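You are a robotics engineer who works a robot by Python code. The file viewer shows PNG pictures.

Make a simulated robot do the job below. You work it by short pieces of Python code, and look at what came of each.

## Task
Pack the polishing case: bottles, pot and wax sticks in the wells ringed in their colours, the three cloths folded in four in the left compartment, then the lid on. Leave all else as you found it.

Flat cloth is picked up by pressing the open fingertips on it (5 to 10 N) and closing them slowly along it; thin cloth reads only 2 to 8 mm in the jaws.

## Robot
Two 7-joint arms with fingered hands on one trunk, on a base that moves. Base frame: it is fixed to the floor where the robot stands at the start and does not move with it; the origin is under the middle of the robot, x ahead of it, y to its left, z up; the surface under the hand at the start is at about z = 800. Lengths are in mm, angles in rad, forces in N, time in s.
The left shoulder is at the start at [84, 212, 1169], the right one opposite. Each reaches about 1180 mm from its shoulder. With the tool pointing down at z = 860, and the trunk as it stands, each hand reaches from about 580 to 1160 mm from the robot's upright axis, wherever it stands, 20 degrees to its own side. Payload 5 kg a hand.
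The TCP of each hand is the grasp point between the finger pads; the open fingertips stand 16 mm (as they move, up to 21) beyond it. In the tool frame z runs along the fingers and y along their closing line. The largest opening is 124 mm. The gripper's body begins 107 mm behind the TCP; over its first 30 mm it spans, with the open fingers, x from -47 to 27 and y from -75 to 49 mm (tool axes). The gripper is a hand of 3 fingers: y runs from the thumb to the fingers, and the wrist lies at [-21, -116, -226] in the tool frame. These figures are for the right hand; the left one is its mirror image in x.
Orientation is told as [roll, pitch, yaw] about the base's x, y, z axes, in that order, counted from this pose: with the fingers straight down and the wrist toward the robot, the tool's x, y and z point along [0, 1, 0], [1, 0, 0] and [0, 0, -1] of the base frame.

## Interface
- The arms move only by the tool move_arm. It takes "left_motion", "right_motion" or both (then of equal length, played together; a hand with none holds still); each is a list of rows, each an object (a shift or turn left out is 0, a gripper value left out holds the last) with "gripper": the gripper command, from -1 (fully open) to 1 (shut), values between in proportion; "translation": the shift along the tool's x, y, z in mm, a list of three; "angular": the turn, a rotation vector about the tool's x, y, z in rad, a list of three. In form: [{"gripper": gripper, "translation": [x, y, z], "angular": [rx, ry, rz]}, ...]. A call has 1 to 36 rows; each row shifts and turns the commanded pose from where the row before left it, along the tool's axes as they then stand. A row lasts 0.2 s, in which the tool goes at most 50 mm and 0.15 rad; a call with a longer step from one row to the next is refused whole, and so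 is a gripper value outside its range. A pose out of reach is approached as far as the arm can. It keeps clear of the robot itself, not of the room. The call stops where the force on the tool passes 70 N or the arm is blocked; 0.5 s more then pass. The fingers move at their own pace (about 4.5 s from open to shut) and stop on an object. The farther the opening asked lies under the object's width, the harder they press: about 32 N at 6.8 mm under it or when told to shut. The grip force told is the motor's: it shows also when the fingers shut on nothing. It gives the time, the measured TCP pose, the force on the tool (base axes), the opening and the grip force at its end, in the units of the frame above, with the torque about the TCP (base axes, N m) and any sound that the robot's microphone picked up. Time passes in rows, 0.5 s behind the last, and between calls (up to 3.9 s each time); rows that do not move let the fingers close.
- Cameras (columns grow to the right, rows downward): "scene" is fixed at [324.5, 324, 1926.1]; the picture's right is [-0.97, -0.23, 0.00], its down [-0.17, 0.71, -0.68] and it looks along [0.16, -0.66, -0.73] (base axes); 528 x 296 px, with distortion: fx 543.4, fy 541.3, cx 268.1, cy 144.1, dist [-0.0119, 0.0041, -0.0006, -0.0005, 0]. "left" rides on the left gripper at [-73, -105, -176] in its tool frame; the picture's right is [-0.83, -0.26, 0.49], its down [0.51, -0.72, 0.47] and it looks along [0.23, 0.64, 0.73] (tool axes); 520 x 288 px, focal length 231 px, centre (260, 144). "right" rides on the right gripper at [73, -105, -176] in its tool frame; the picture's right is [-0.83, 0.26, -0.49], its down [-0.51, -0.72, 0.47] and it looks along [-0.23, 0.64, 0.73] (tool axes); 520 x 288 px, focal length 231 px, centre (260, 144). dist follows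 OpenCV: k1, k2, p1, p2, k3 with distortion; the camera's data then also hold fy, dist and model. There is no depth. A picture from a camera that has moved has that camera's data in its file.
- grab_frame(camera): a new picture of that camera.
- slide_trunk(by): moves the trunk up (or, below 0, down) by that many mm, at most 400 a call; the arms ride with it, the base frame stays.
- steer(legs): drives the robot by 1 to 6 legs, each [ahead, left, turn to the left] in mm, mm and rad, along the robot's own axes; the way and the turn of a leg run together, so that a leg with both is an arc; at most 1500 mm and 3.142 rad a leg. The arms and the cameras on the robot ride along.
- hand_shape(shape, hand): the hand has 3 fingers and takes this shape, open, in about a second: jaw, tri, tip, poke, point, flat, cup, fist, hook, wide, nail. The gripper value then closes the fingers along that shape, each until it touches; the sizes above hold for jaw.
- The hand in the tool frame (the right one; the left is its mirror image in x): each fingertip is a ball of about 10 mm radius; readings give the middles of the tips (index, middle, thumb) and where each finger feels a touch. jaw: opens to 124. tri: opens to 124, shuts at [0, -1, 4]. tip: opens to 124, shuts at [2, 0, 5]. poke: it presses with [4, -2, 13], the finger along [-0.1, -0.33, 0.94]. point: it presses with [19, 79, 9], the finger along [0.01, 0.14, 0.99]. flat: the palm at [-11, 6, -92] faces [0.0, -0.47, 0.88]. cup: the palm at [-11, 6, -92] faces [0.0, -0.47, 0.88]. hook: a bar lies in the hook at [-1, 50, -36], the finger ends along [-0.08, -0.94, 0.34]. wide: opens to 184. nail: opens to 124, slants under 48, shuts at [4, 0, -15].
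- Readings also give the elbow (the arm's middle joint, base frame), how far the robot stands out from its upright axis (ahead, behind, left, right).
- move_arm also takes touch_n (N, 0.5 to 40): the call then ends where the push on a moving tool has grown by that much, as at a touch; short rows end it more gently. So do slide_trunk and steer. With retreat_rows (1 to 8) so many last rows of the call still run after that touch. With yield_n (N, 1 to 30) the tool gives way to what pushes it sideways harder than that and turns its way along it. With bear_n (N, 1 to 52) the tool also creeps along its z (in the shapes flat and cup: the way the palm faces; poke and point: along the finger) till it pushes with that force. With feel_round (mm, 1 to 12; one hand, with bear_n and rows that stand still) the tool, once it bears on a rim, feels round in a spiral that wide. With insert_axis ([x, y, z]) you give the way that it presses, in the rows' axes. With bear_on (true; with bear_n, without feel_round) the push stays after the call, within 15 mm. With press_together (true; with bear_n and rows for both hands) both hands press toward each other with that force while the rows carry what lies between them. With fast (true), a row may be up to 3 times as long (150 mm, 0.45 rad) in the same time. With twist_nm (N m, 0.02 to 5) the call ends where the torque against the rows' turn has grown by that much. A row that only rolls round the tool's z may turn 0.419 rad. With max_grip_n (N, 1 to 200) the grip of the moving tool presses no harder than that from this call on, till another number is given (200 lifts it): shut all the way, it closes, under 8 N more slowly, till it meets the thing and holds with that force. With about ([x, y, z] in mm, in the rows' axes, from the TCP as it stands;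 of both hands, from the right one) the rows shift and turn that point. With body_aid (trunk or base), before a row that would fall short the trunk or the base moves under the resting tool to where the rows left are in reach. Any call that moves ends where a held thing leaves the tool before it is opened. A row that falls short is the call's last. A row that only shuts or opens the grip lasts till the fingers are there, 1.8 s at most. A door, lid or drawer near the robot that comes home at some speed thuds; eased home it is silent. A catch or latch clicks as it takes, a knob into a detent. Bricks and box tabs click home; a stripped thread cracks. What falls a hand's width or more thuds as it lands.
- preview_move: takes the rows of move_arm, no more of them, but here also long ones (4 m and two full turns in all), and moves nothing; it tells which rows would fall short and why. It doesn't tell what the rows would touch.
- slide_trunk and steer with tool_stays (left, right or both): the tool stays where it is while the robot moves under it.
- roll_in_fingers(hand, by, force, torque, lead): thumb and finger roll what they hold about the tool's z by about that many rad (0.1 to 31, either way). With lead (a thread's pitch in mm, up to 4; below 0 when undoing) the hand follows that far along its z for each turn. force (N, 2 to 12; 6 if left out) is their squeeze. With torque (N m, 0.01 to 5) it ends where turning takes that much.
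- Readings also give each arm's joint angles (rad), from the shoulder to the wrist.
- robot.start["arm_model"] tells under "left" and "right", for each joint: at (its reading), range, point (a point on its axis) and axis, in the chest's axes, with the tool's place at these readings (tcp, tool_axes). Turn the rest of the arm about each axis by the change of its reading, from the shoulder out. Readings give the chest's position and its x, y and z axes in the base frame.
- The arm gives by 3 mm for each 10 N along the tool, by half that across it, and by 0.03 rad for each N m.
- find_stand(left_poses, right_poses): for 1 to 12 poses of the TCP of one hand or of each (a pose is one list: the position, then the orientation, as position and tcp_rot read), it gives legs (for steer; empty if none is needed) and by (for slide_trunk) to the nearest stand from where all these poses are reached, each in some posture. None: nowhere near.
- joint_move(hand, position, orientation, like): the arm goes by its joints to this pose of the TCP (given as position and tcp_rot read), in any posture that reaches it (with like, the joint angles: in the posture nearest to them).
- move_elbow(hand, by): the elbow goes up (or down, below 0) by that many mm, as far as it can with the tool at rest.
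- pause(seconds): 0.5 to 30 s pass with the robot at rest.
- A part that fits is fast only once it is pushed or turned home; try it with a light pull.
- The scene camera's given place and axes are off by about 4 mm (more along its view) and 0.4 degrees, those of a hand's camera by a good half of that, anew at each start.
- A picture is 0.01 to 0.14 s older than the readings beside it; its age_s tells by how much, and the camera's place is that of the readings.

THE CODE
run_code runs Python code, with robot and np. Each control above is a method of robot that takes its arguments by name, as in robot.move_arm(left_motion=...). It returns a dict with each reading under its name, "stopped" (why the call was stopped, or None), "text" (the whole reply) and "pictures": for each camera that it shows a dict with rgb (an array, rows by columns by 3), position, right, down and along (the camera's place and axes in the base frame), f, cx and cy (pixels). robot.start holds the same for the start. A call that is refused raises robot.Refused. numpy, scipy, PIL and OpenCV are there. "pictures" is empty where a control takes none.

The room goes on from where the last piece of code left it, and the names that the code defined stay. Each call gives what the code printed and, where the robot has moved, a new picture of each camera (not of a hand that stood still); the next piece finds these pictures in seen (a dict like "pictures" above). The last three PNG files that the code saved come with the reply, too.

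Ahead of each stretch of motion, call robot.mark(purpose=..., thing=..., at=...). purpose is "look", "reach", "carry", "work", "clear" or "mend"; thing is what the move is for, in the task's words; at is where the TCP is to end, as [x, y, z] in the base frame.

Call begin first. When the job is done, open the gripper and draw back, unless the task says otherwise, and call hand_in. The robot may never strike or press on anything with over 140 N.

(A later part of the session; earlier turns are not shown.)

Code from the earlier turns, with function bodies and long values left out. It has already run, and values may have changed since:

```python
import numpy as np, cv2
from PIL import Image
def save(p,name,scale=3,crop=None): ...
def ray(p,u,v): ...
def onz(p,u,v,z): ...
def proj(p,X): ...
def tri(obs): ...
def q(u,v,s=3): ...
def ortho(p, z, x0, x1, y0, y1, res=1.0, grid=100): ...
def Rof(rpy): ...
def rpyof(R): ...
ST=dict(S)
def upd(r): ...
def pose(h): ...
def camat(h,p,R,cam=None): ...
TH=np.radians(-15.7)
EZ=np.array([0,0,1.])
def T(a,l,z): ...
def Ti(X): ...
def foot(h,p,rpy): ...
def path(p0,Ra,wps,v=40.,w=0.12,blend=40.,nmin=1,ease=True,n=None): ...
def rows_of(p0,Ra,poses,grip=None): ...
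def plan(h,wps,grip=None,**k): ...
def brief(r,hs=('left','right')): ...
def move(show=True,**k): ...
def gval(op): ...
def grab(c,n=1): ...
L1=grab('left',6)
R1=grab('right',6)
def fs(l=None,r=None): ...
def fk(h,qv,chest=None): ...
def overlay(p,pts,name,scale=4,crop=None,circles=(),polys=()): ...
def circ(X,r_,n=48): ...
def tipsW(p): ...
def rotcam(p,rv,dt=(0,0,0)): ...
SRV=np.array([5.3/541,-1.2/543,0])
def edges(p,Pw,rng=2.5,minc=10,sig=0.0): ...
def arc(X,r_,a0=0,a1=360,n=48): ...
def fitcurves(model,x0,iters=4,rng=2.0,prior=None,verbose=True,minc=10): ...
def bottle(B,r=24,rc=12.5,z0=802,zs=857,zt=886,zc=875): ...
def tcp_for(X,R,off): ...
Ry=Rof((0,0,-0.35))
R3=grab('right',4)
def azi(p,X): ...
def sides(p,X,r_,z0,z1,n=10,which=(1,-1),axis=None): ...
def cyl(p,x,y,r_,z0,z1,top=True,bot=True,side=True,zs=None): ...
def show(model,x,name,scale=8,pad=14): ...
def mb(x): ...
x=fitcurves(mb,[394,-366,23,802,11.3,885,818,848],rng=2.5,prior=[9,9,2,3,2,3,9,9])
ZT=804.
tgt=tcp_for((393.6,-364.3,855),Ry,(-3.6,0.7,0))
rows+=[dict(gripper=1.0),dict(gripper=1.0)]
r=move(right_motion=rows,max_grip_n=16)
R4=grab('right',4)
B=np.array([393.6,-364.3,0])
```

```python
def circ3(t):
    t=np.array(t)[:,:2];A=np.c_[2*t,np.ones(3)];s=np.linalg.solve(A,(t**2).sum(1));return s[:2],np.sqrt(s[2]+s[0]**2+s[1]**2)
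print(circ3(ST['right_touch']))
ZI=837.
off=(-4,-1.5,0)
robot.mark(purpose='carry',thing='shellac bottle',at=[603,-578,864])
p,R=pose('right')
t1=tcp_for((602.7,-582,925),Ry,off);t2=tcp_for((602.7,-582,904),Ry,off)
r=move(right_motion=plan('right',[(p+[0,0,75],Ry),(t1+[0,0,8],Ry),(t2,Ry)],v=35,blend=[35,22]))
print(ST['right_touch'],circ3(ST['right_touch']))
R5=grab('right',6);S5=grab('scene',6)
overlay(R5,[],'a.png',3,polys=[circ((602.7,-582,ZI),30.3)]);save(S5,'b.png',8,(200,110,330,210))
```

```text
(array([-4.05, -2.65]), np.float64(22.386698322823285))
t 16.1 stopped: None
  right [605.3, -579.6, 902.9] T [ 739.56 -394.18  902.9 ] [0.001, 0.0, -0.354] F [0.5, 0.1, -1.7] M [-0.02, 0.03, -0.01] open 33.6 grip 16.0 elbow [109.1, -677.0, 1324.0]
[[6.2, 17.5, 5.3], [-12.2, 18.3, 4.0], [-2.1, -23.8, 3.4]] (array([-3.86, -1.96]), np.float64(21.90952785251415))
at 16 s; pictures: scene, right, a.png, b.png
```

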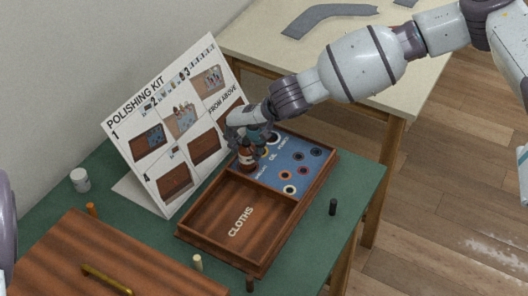

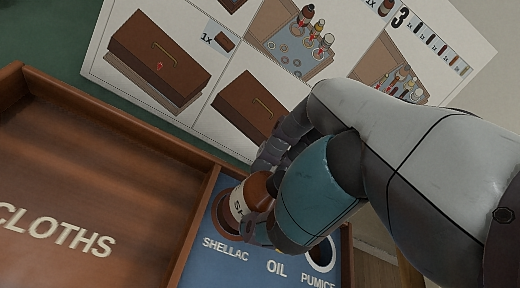

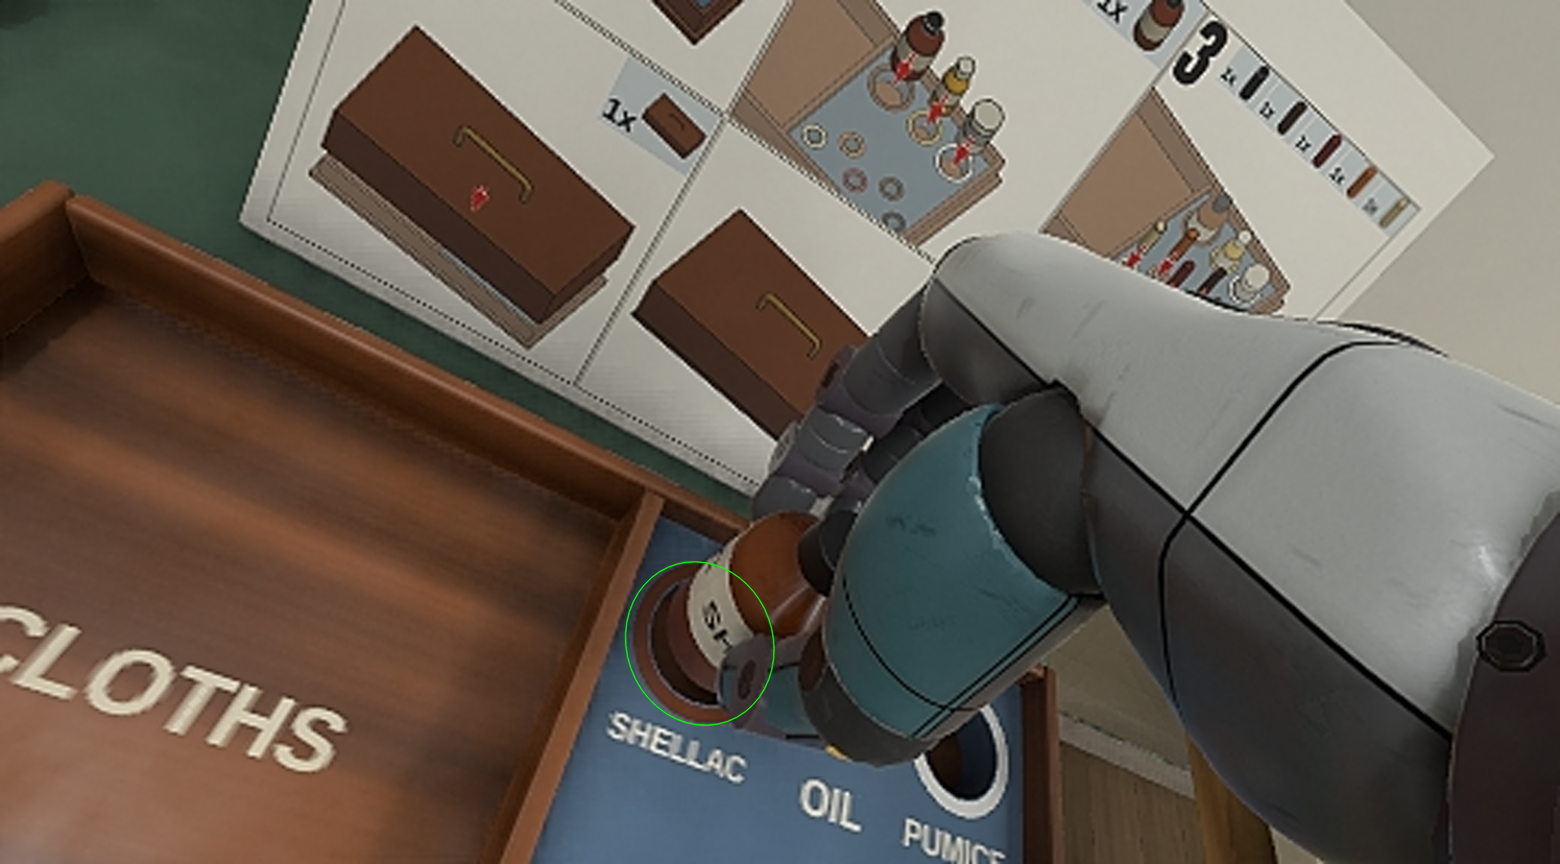

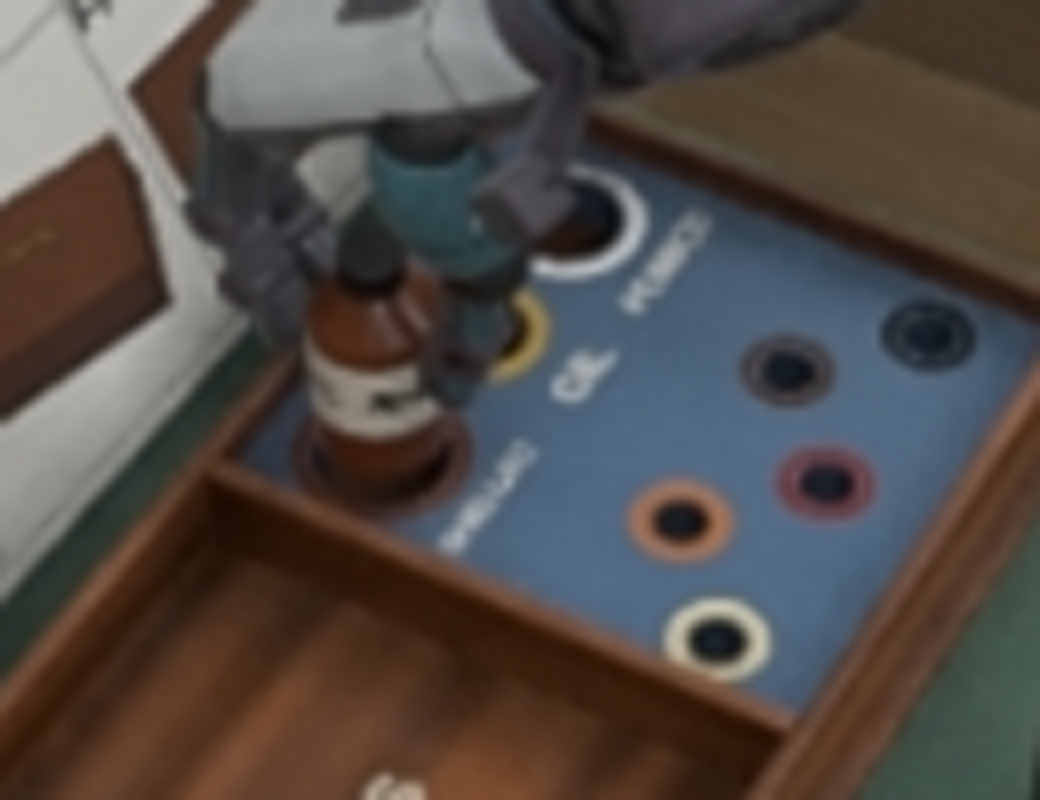

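```python
for n,a,b in [('OIL',(821,488),(830,806)),('SHELLAC',(742,410),(678,747))]:
    print(n,tri([(R1,*q(*a)),(R5,*q(*b))]))
a=azi(R5,(603,-582))
mr=lambda x:[(R5,arc((x[0],x[1],ZI),30.3,a+70,a+230,30)),(R5,arc((x[0],x[1],ZI),x[2],a+90,a+230,30))]
xr=fitcurves(mr,[602.7,-582,24],rng=1.5,minc=5);print('ring',xr)
mp=lambda x:[(R5,arc((x[0],x[1],ZI),x[2],120,330,30)),(R5,arc((x[0],x[1],ZI),x[3],120,330,30))]
xp=fitcurves(mp,[568.2,-701.3,21.3,27.8],rng=2);print('pumice ring',xp)
def mb(x,p=R5,dz=R5['tcp'][0][2]-R4['tcp'][0][2]):
    c=lambda z:(x[0]+x[2]*(z-804)/50,x[1]+x[3]*(z-804)/50,z+dz)
    a=azi(p,x[:2])
    return [(p,arc(c(804),22.7,a+115,a+215,20)),(p,arc(c(822),22.9,a+115,a+205,20)),(p,arc(c(854),22.9,a+115,a+195,20)),(p,arc(c(876),11.3,a+115,a+215,12))]
xb=fitcurves(mb,[602.7,-582,0,0],rng=2,prior=[9,9,3,3],minc=5);print('bottle',xb)
show(lambda x:mr(xr)+mp(xp)+mb(xb),0,'a.png',10);
```

```text
OIL (array([ 546.29, -632.91,  836.57]), [0.8, 0.8])
SHELLAC (array([ 564.53, -571.81,  837.83]), [1.1, 1.1])
   n 59 / 60 med|res| 0.07
ring [ 602.97 -584.88   23.69]
   n 59 / 60 med|res| 0.07
pumice ring [ 569.05 -701.88   21.06   27.26]
   n 65 / 72 med|res| 0.18
bottle [ 602.9  -584.56    1.06    0.25]
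at 16 s; pictures: a.png
```

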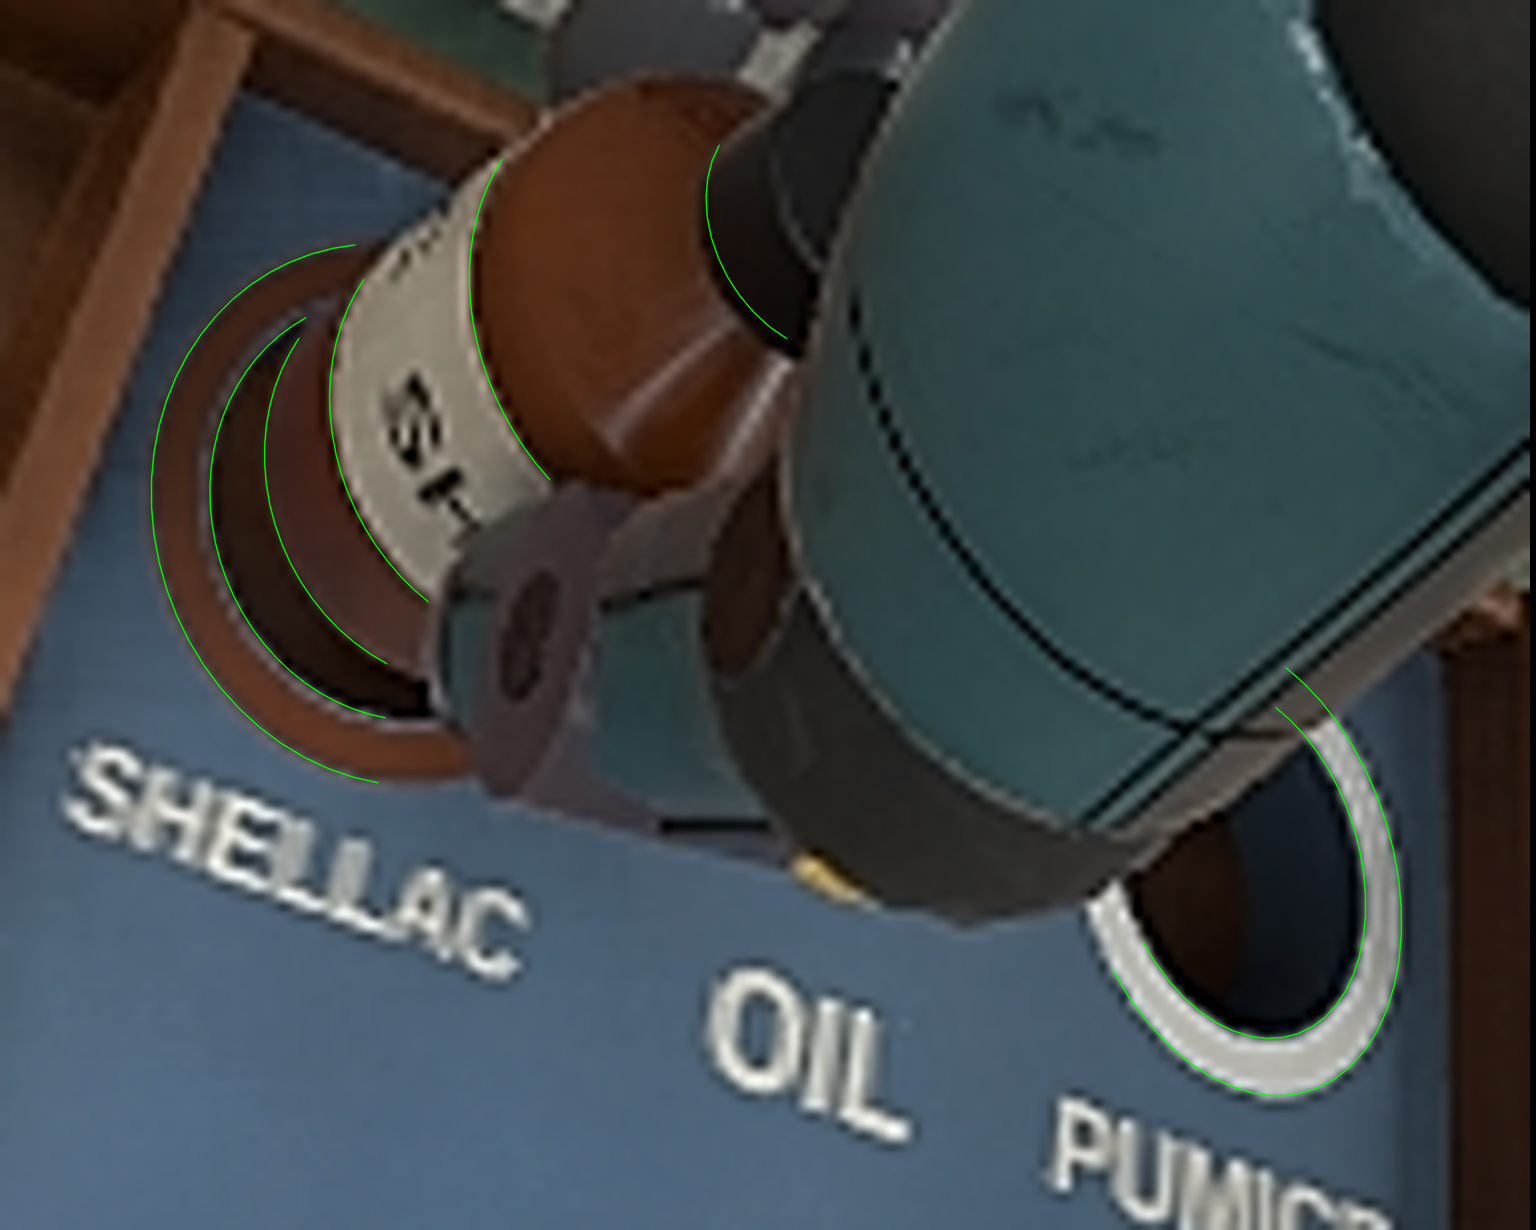

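```python
def down_rows(h,steps,dxy=(0,0),nxy=2):
    p,R=pose(h);out=[]
    for i,s in enumerate(steps):
        d=np.array([0,0,-s],float)
        if i<nxy: d[:2]=np.array(dxy)/nxy
        out.append(dict(translation=[float(x) for x in R.T@d]))
    return out
r=move(right_motion=down_rows('right',[3,4,3]+[1.4]*8+[2.5,3,3,3,2.5,1.5,1.2,1.2,1],(0.3,-0.5)),touch_n=3)
R6=grab('right',4);save(R6,'a.png',8,(190,150,350,280))
```

```text
t 20.4 stopped: stopped in row 19 (right hand): the force on the tool changed by as much as was asked; the commanded pose now lies on the row's line, as far along as the tool got
  right [605.7, -579.8, 866.4] T [ 740.   -394.27  866.4 ] [0.001, -0.002, -0.354] F [-0.5, -0.6, 0.3] M [0.01, -0.08, 0.02] open 34.4 grip 16.0 elbow [120.1, -671.8, 1309.9]
at 20 s; pictures: scene, right, a.png
```

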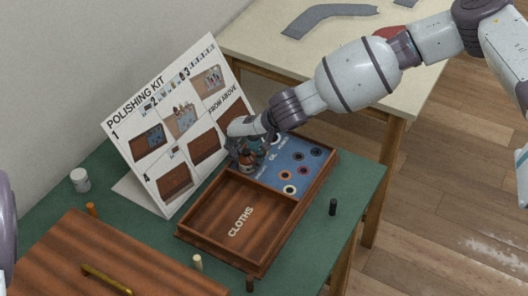

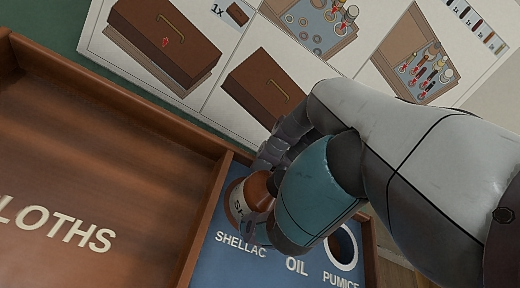

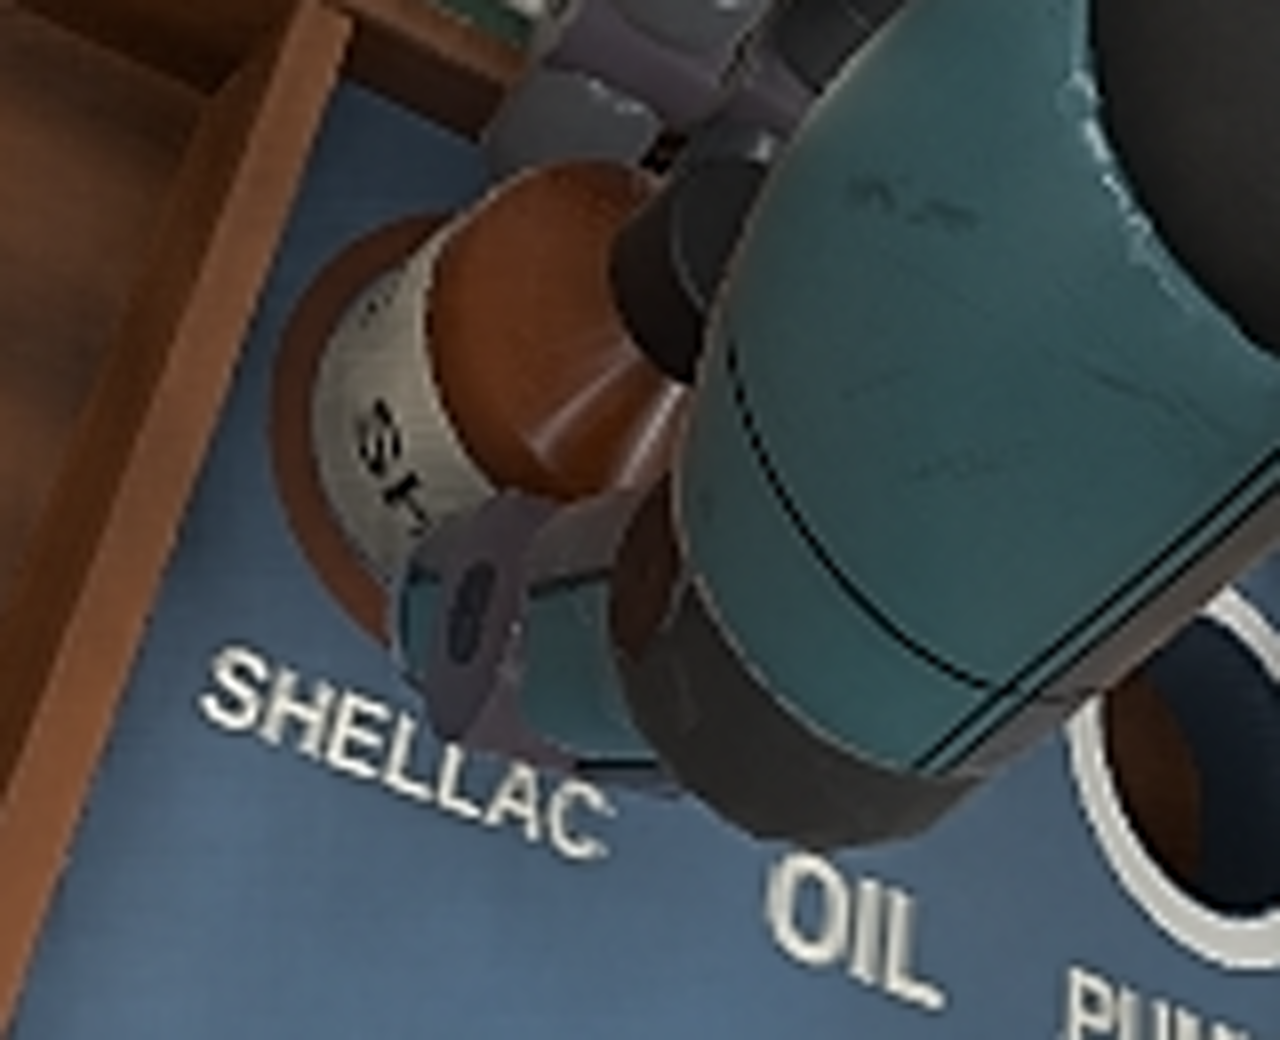

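```python
robot.mark(purpose='clear',thing='shellac bottle',at=[606,-580,930])
r=move(right_motion=[dict(gripper=gval(52))],show=False)
OIL=np.array([578,139.,0]);Ro=Rof((0,0,0.25))
robot.mark(purpose='reach',thing='oil bottle',at=[578,143,860])
p,R=pose('right')
rows=plan('right',[(p+[0,0,85],R),((560,-250,965),Rof((0,0,-0.1))),((572,110,960),Ro),(tcp_for(OIL+[0,0,925],Ro,(-3.6,0,0)),Ro)],v=45,blend=[30,80,30])
for i,x in enumerate(rows): x['gripper']=gval(52 if i<3 else 64)
print(len(rows),robot.preview_move(right_motion=rows)['text'])
r=move(right_motion=rows)
R7=grab('right',4);S7=grab('scene',4);L7=grab('left',4)
save(R7,'a.png');save(S7,'b.png',6,(200,110,350,210))
```

```text
20 every row is in reach
right fingertips at the last pose, as now bent (base frame): [[608.0, 159.0, 920.0], [616.0, 136.0, 920.0], [541.0, 133.0, 923.0]]
t 26.3 stopped: None
  right [577.5, 142.4, 925.6] T [517.42 293.36 925.6 ] [-0.002, 0.004, 0.251] F [0.1, 0.1, 0.2] M [-0.02, 0.01, 0.0] open 62.2 grip 0.1 elbow [423.1, -346.0, 1184.9]
at 26 s; pictures: scene, right, a.png, b.png
```

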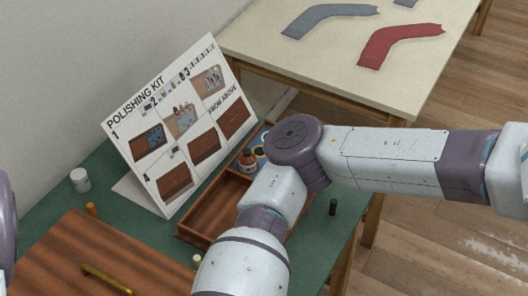

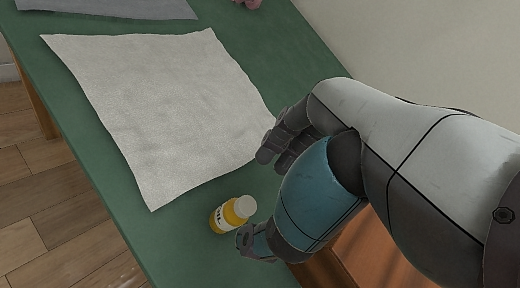

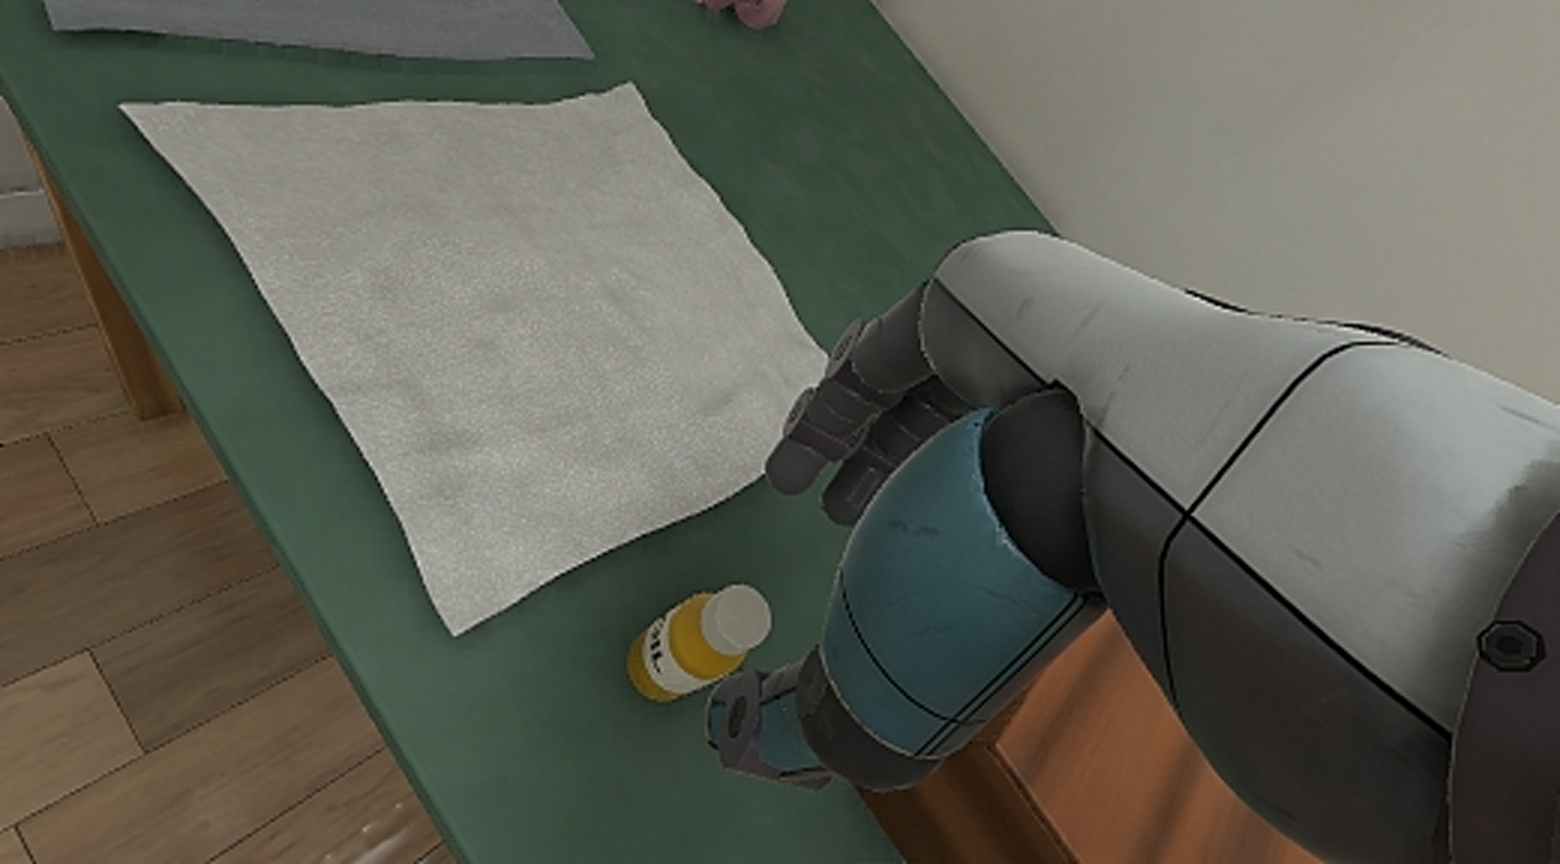

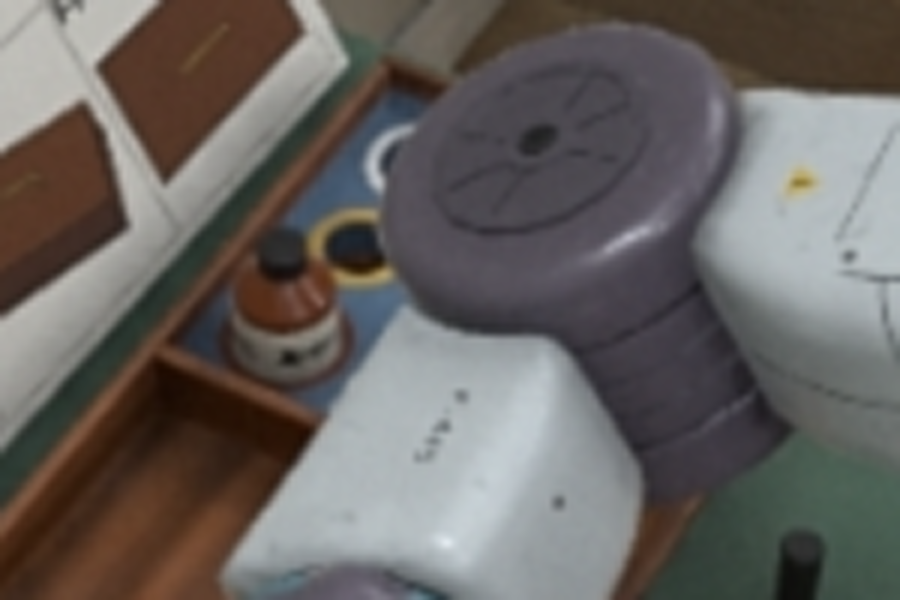

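```python
print(tri([(R7,*q(744,616)),(L1,*q(1034,688))]),tri([(R7,*q(455,636)),(L1,*q(931,707))]),tri([(R7,*q(632,83)),(L1,*q(832,292))]))
def mo(x,p=R7):
    a=azi(p,x[:2])
    return [(p,arc((x[0],x[1],x[4]),x[3],a-100,a+100,20)),(p,arc((x[0],x[1],ZT),x[2],a+110,a+250,20))]+sides(p,x[:2],x[2],810,850)+[(p,arc((x[0],x[1],x[5]),x[2],a+110,a+250,20)),(p,arc((x[0],x[1],x[6]),x[2],a+110,a+250,20))]
x=fitcurves(mo,[578,136,16,10.5,884,820,846],rng=3);print(x);show(mo,x,'a.png',12);xo=x
```

```text
(array([582.57, 135.49, 881.3 ]), [0.1, 0.1]) (array([535.39, 208.23, 807.65]), [0.8, 0.8]) (array([860.68, 386.06, 821.98]), [0.8, 0.8])
   n 99 / 100 med|res| 0.16
[582.79 136.47  16.39  11.46 881.13 803.93 823.15]
at 26 s; pictures: a.png
```

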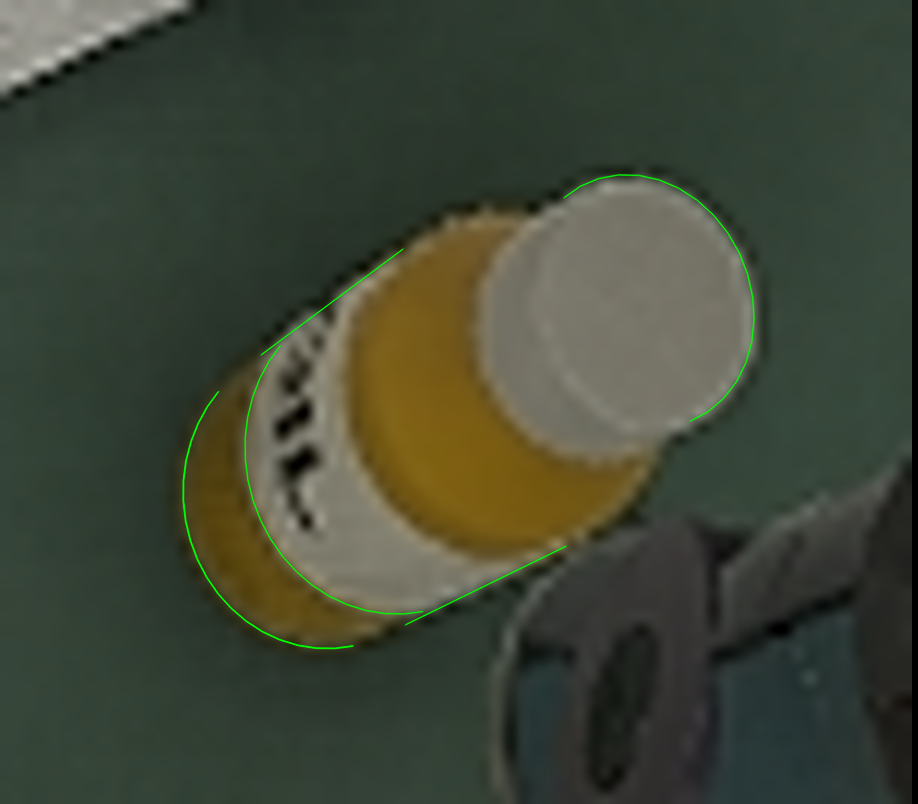

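```python
tgt=tcp_for((582.7,136.3,851),Ro,(-5,1.8,0))
p,R=pose('right')
rows=plan('right',[((tgt[0],tgt[1],900),Ro),(tgt,Ro)],grip=gval(52),v=25,blend=20)
rows+=[dict(gripper=1.0),dict(gripper=1.0)]
r=move(right_motion=rows,max_grip_n=14)
print(ST['right_fingertips'],ST.get('right_touch'),circ3(ST['right_touch']))
R8=grab('right',4)
def mo2(x,p,dz=0):
    c=lambda z:(x[0]+x[2]*(z-804)/50,x[1]+x[3]*(z-804)/50,z+dz)
    a=azi(p,x[:2])
    return [(p,arc(c(804),16.2,a+105,a+205,20)),(p,arc(c(823),16.3,a+105,a+195,20)),(p,arc(c(849.5),16.3,a+105,a+185,20)),(p,arc(c(870),11.4,a+115,a+215,12))]
x=fitcurves(lambda x:mo2(x,R8),[582.7,136.3,0,0],rng=2.5,prior=[9,9,3,3],minc=5);print(x,R8['tcp'][1].T@(np.array([x[0],x[1],804])-R8['tcp'][0]));show(lambda x:mo2(x,R8),x,'a.png',12,25);xo=x
```

```text
t 29.8 stopped: None
  right [579.2, 140.5, 850.9] T [519.57 291.99 850.9 ] [0.0, 0.004, 0.25] F [-0.1, 0.1, 0.0] M [0.0, -0.02, 0.0] open 22.1 grip 14.0 elbow [407.0, -340.9, 1150.9]
[[8.1, 18.4, 4.8], [-15.1, 19.9, 3.8], [-0.2, -24.0, 2.3]] [[5.1, 11.3, 6.2], [-11.8, 13.9, 3.9], [-1.3, -16.0, 3.0]] (array([-5.39, -0.64]), np.float64(15.892888544517294))
   n 69 / 72 med|res| 0.20
[581.68 134.84   0.54   0.02] [-6.1   1.19 46.9 ]
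at 30 s; pictures: scene, right, a.png
```

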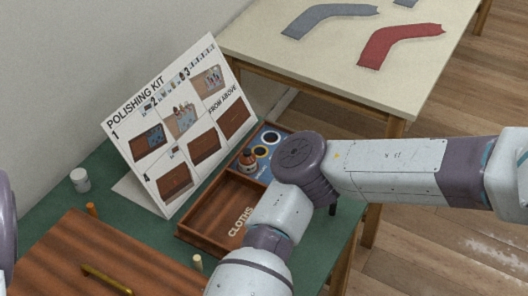

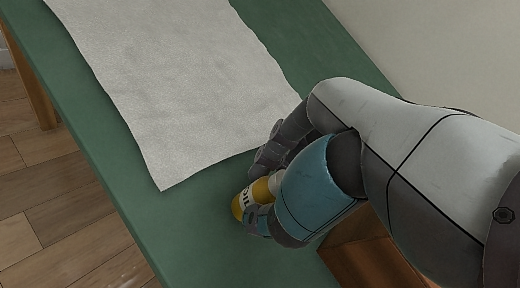

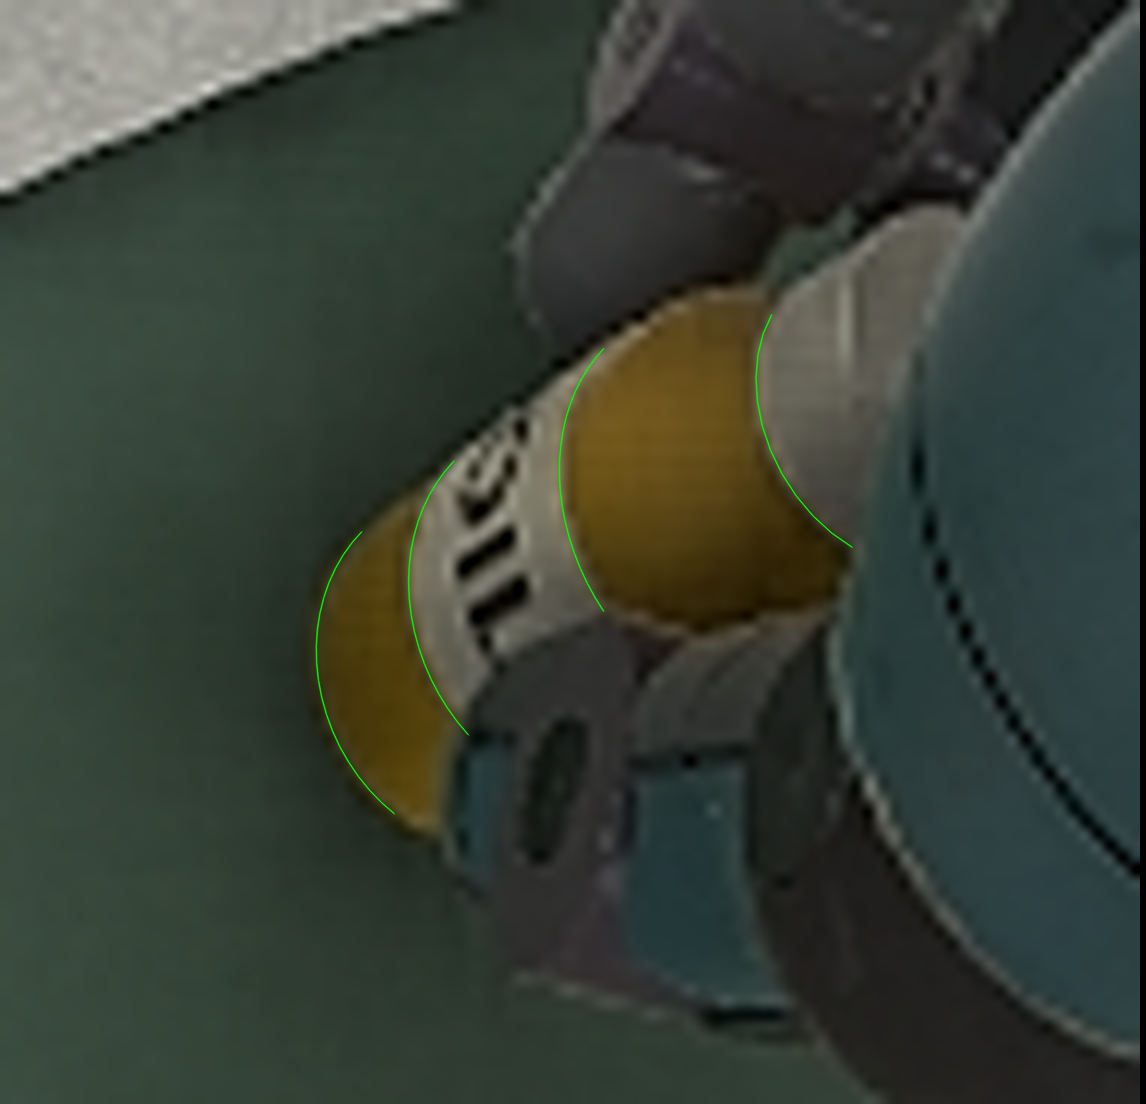

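```python
robot.mark(purpose='carry',thing='oil bottle',at=[586,-640,862])
p,R=pose('right');off=(-6.1,1.2,0)
t2=tcp_for((585.1,-646.0,896),Ry,off)
rows=plan('right',[(p+[0,0,120],R),((560,-250,972),Rof((0,0,-0.1))),((t2[0],t2[1],968),Ry),(t2,Ry)],v=45,blend=[45,80,30])
r=move(right_motion=rows)
R9=grab('right',6);S9=grab('scene',6)
dz=R9['tcp'][0][2]-R8['tcp'][0][2]
a=azi(R9,(585,-646))
mr=lambda x:[(R9,arc((x[0],x[1],ZI),23.6,a+70,a+220,30)),(R9,arc((x[0],x[1],ZI),17.5,a+90,a+220,30))]
xr=fitcurves(mr,[585.1,-646],rng=2,minc=5);print('ring',xr)
xb=fitcurves(lambda x:mo2(x,R9,dz),[585.1,-646,0,0],rng=2,prior=[9,9,3,3],minc=5);print('bottle',xb)
show(lambda x:mr(xr)+mo2(xb,R9,dz),0,'a.png',10,40);
```

```text
t 35.1 stopped: None
  right [585.4, -639.8, 893.9] T [ 736.69 -457.52  893.9 ] [0.007, -0.005, -0.347] F [-0.3, -0.2, -0.3] M [0.04, -0.03, 0.01] open 21.8 grip 14.0 elbow [85.0, -683.2, 1333.2]
   n 60 / 60 med|res| 0.08
ring [ 585.91 -646.65]
   n 71 / 72 med|res| 0.18
bottle [ 584.79 -645.83   -0.17   -0.63]
at 35 s; pictures: scene, right, a.png
```

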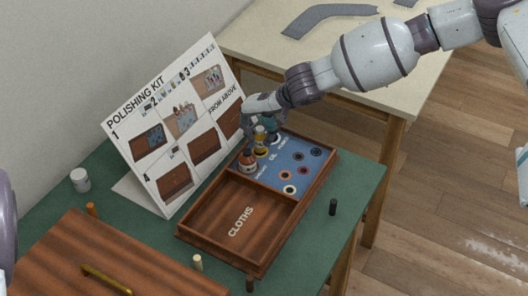

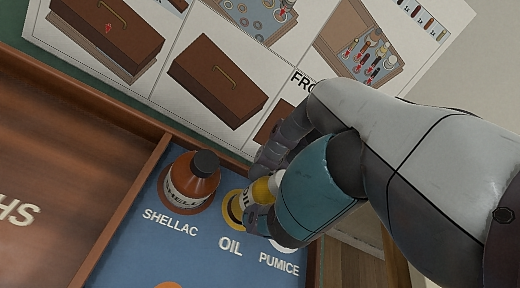

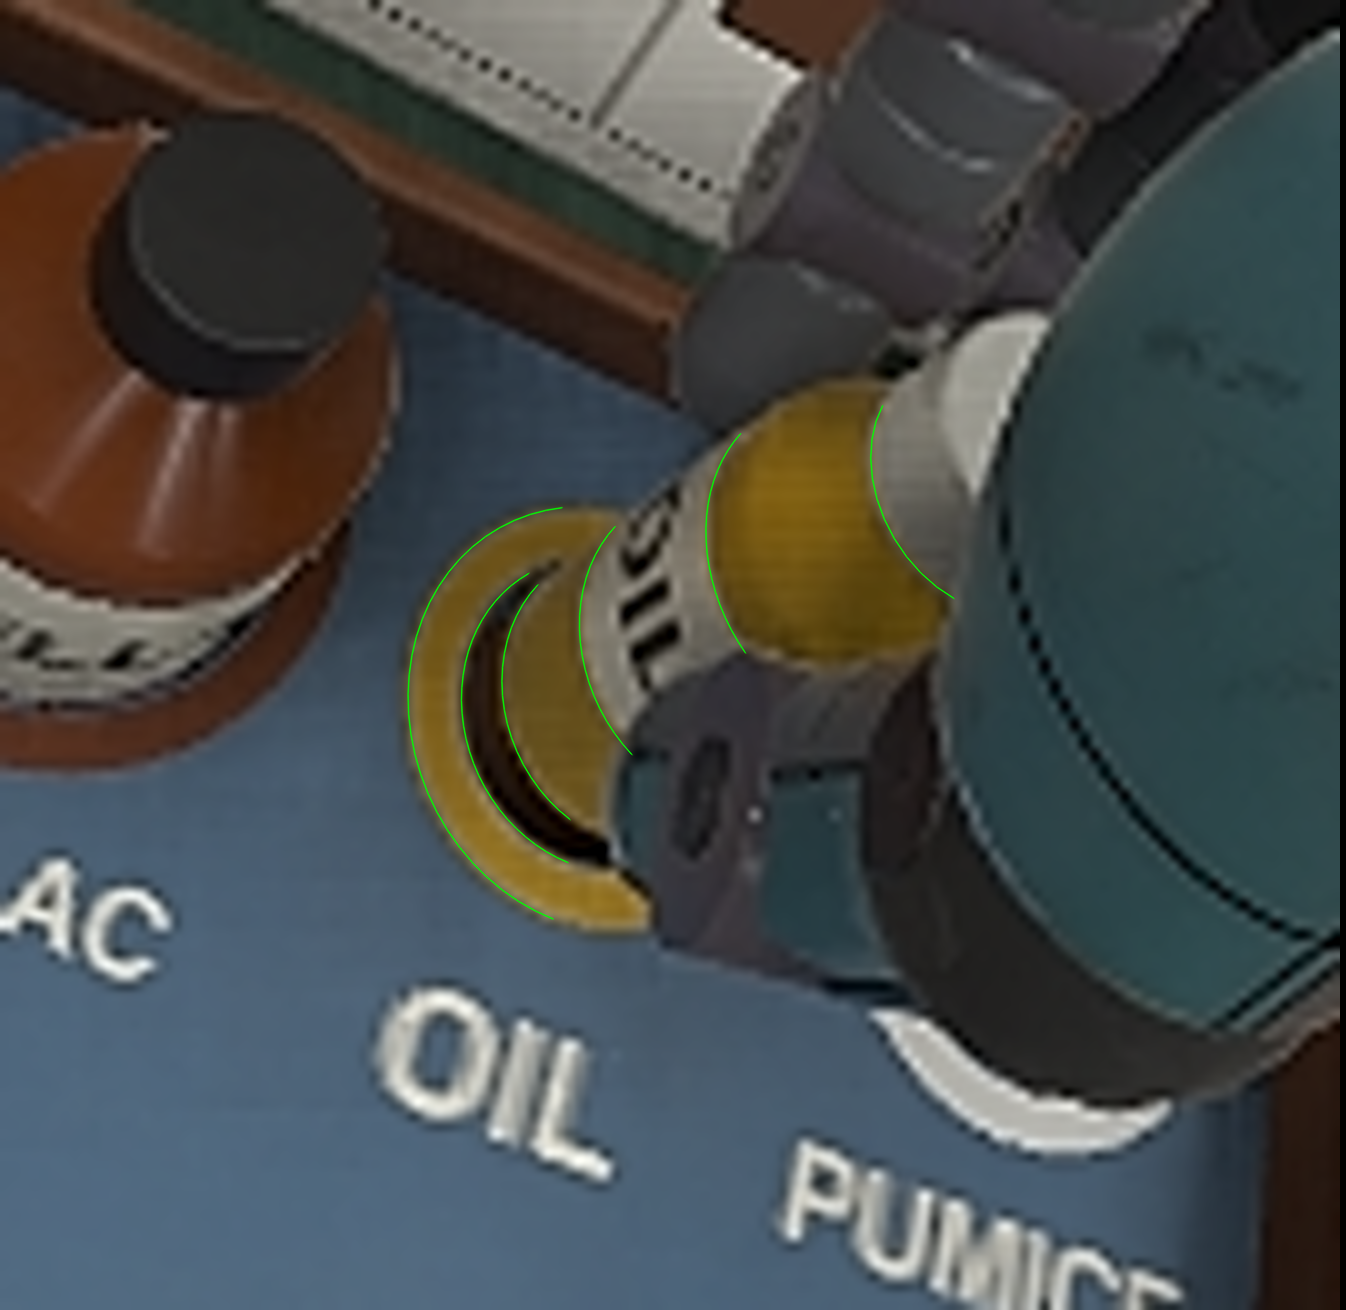

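```python
r=move(right_motion=down_rows('right',[2.5,3]+[1.4]*7+[2.5,3,3,3,2,1.5,1.2,1.2,1],(1.1,-0.8)),touch_n=3)
R10=grab('right',4);save(R10,'a.png',8,(160,150,350,280))
```

```text
t 38.9 stopped: None
  right [586.8, -640.7, 861.0] T [ 738.28 -458.01  861.  ] [0.007, -0.005, -0.347] F [-0.2, -0.2, 2.3] M [0.01, -0.02, 0.01] open 22.1 grip 14.0 elbow [98.0, -678.9, 1320.1]
at 39 s; pictures: scene, right, a.png
```

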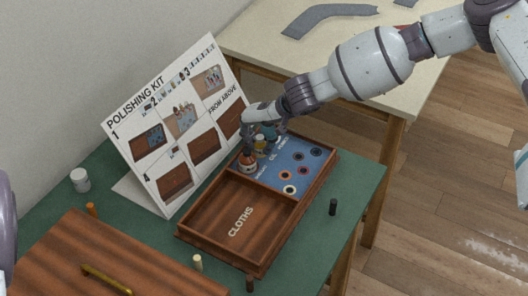

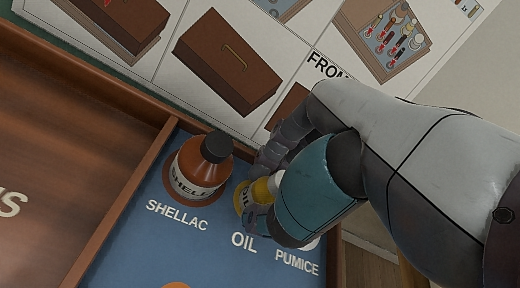

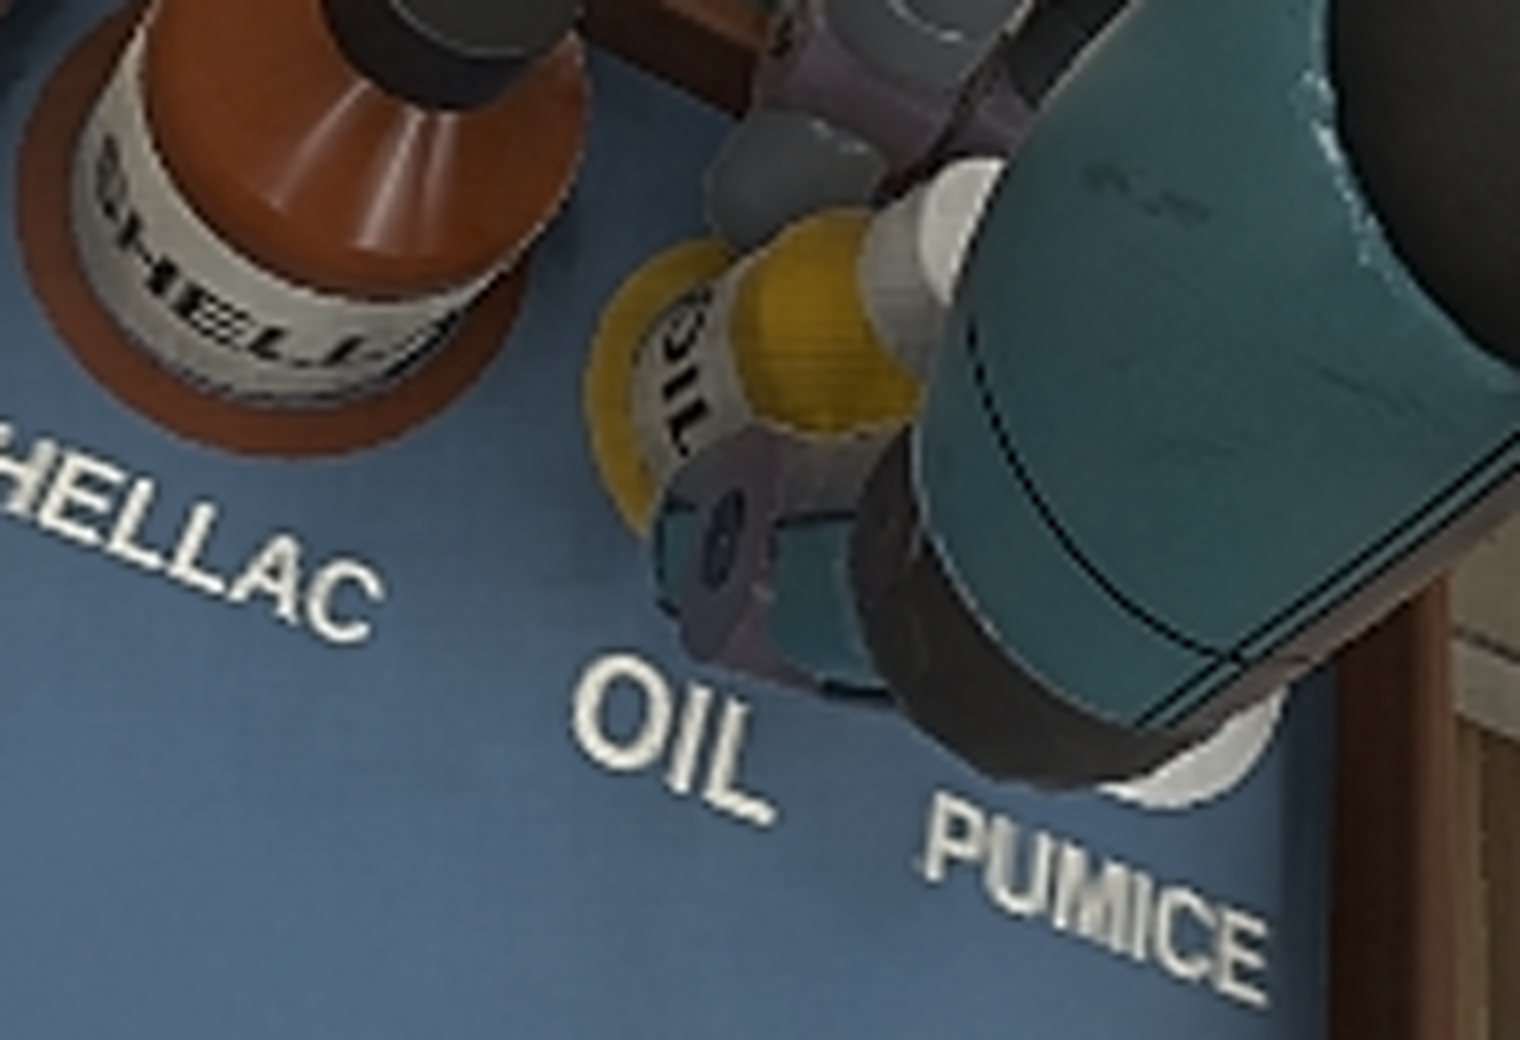

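```python
robot.mark(purpose='clear',thing='oil bottle',at=[600,-560,965])
r=move(right_motion=[dict(gripper=gval(42))],show=False)
p,R=pose('right')
rows=plan('right',[(p+[0,0,95],R),(T(715,-330,968),Rof((0,0,TH-0.3)))],v=40,blend=35)
for i,x in enumerate(rows): x['gripper']=gval(42 if i<3 else 66)
r=move(right_motion=rows)
robot.mark(purpose='reach',thing='pumice pot',at=[1003,-430,858])
r=upd(robot.slide_trunk(by=-200,tool_stays='right'));brief(r);print(r['right_joint angles'],r['chest position'])
R11=grab('right',4);S11=grab('scene',6);save(R11,'a.png')
S11c=rotcam(S11,SRV)
mp=lambda x:cyl(S11c,x[0],x[1],x[2],ZT-1,x[3])
xp=fitcurves(mp,[1005,-435,20,862],rng=2.5);print(xp,Ti([xp[0],xp[1],0]));show(mp,xp,'b.png',12)
for yy in(-0.8,-1.0,-1.2):
    p,R=pose('right');Rp=Rof((0,0,TH+yy))
    print(yy,robot.preview_move(right_motion=rows_of(p,R,[(T(760,-70,965),Rp),(T(1050,-70,950),Rp),(np.array([xp[0],xp[1],930]),Rp),(np.array([xp[0],xp[1],856]),Rp)]))['text'])
```

```text
t 42.4 stopped: None
  right [600.5, -511.3, 966.7] T [ 716.45 -329.73  966.7 ] [-0.005, 0.005, -0.578] F [-0.1, 0.5, -0.3] M [-0.08, -0.05, -0.04] open 63.4 grip 0.1 elbow [125.1, -673.1, 1325.0]
t 45.9 stopped: None
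  left [620.1, 200.0, 1191.0] T [ 542.85  360.34 1191.  ] [-0.005, 0.3, 0.752] F [0.4, 0.2, 0.1] M [-0.06, 0.06, 0.0] open 123.7 grip 0.1 elbow [395.0, 560.1, 1282.0]
  right [601.0, -511.0, 968.1] T [ 716.85 -329.3   968.1 ] [0.0, -0.002, -0.574] F [-0.2, 0.1, 0.1] M [-0.02, -0.04, 0.0] open 63.4 grip 0.2 elbow [110.8, -690.8, 1175.1]
[1.778, 1.592, -1.168, 2.204, 1.002, -1.377, 1.237] [67.5, -0.0, 1179.8]
   n 59 / 62 med|res| 0.09
[1015.98 -438.38   20.55  855.83] [1096.7 -147.1    0. ]
-0.8 every row is in reach
right fingertips at the last pose, as now bent (base frame): [[1043.0, -474.0, 847.0], [1022.0, -485.0, 847.0], [994.0, -401.0, 848.0]]
-1.0 every row is in reach
right fingertips at the last pose, as now bent (base frame): [[1036.0, -479.0, 847.0], [1013.0, -486.0, 847.0], [1002.0, -398.0, 848.0]]
-1.2 every row is in reach
right fingertips at the last pose, as now bent (base frame): [[1028.0, -482.0, 847.0], [1004.0, -484.0, 847.0], [1011.0, -396.0, 848.0]]
at 46 s; pictures: scene, right, left, a.png, b.png
```

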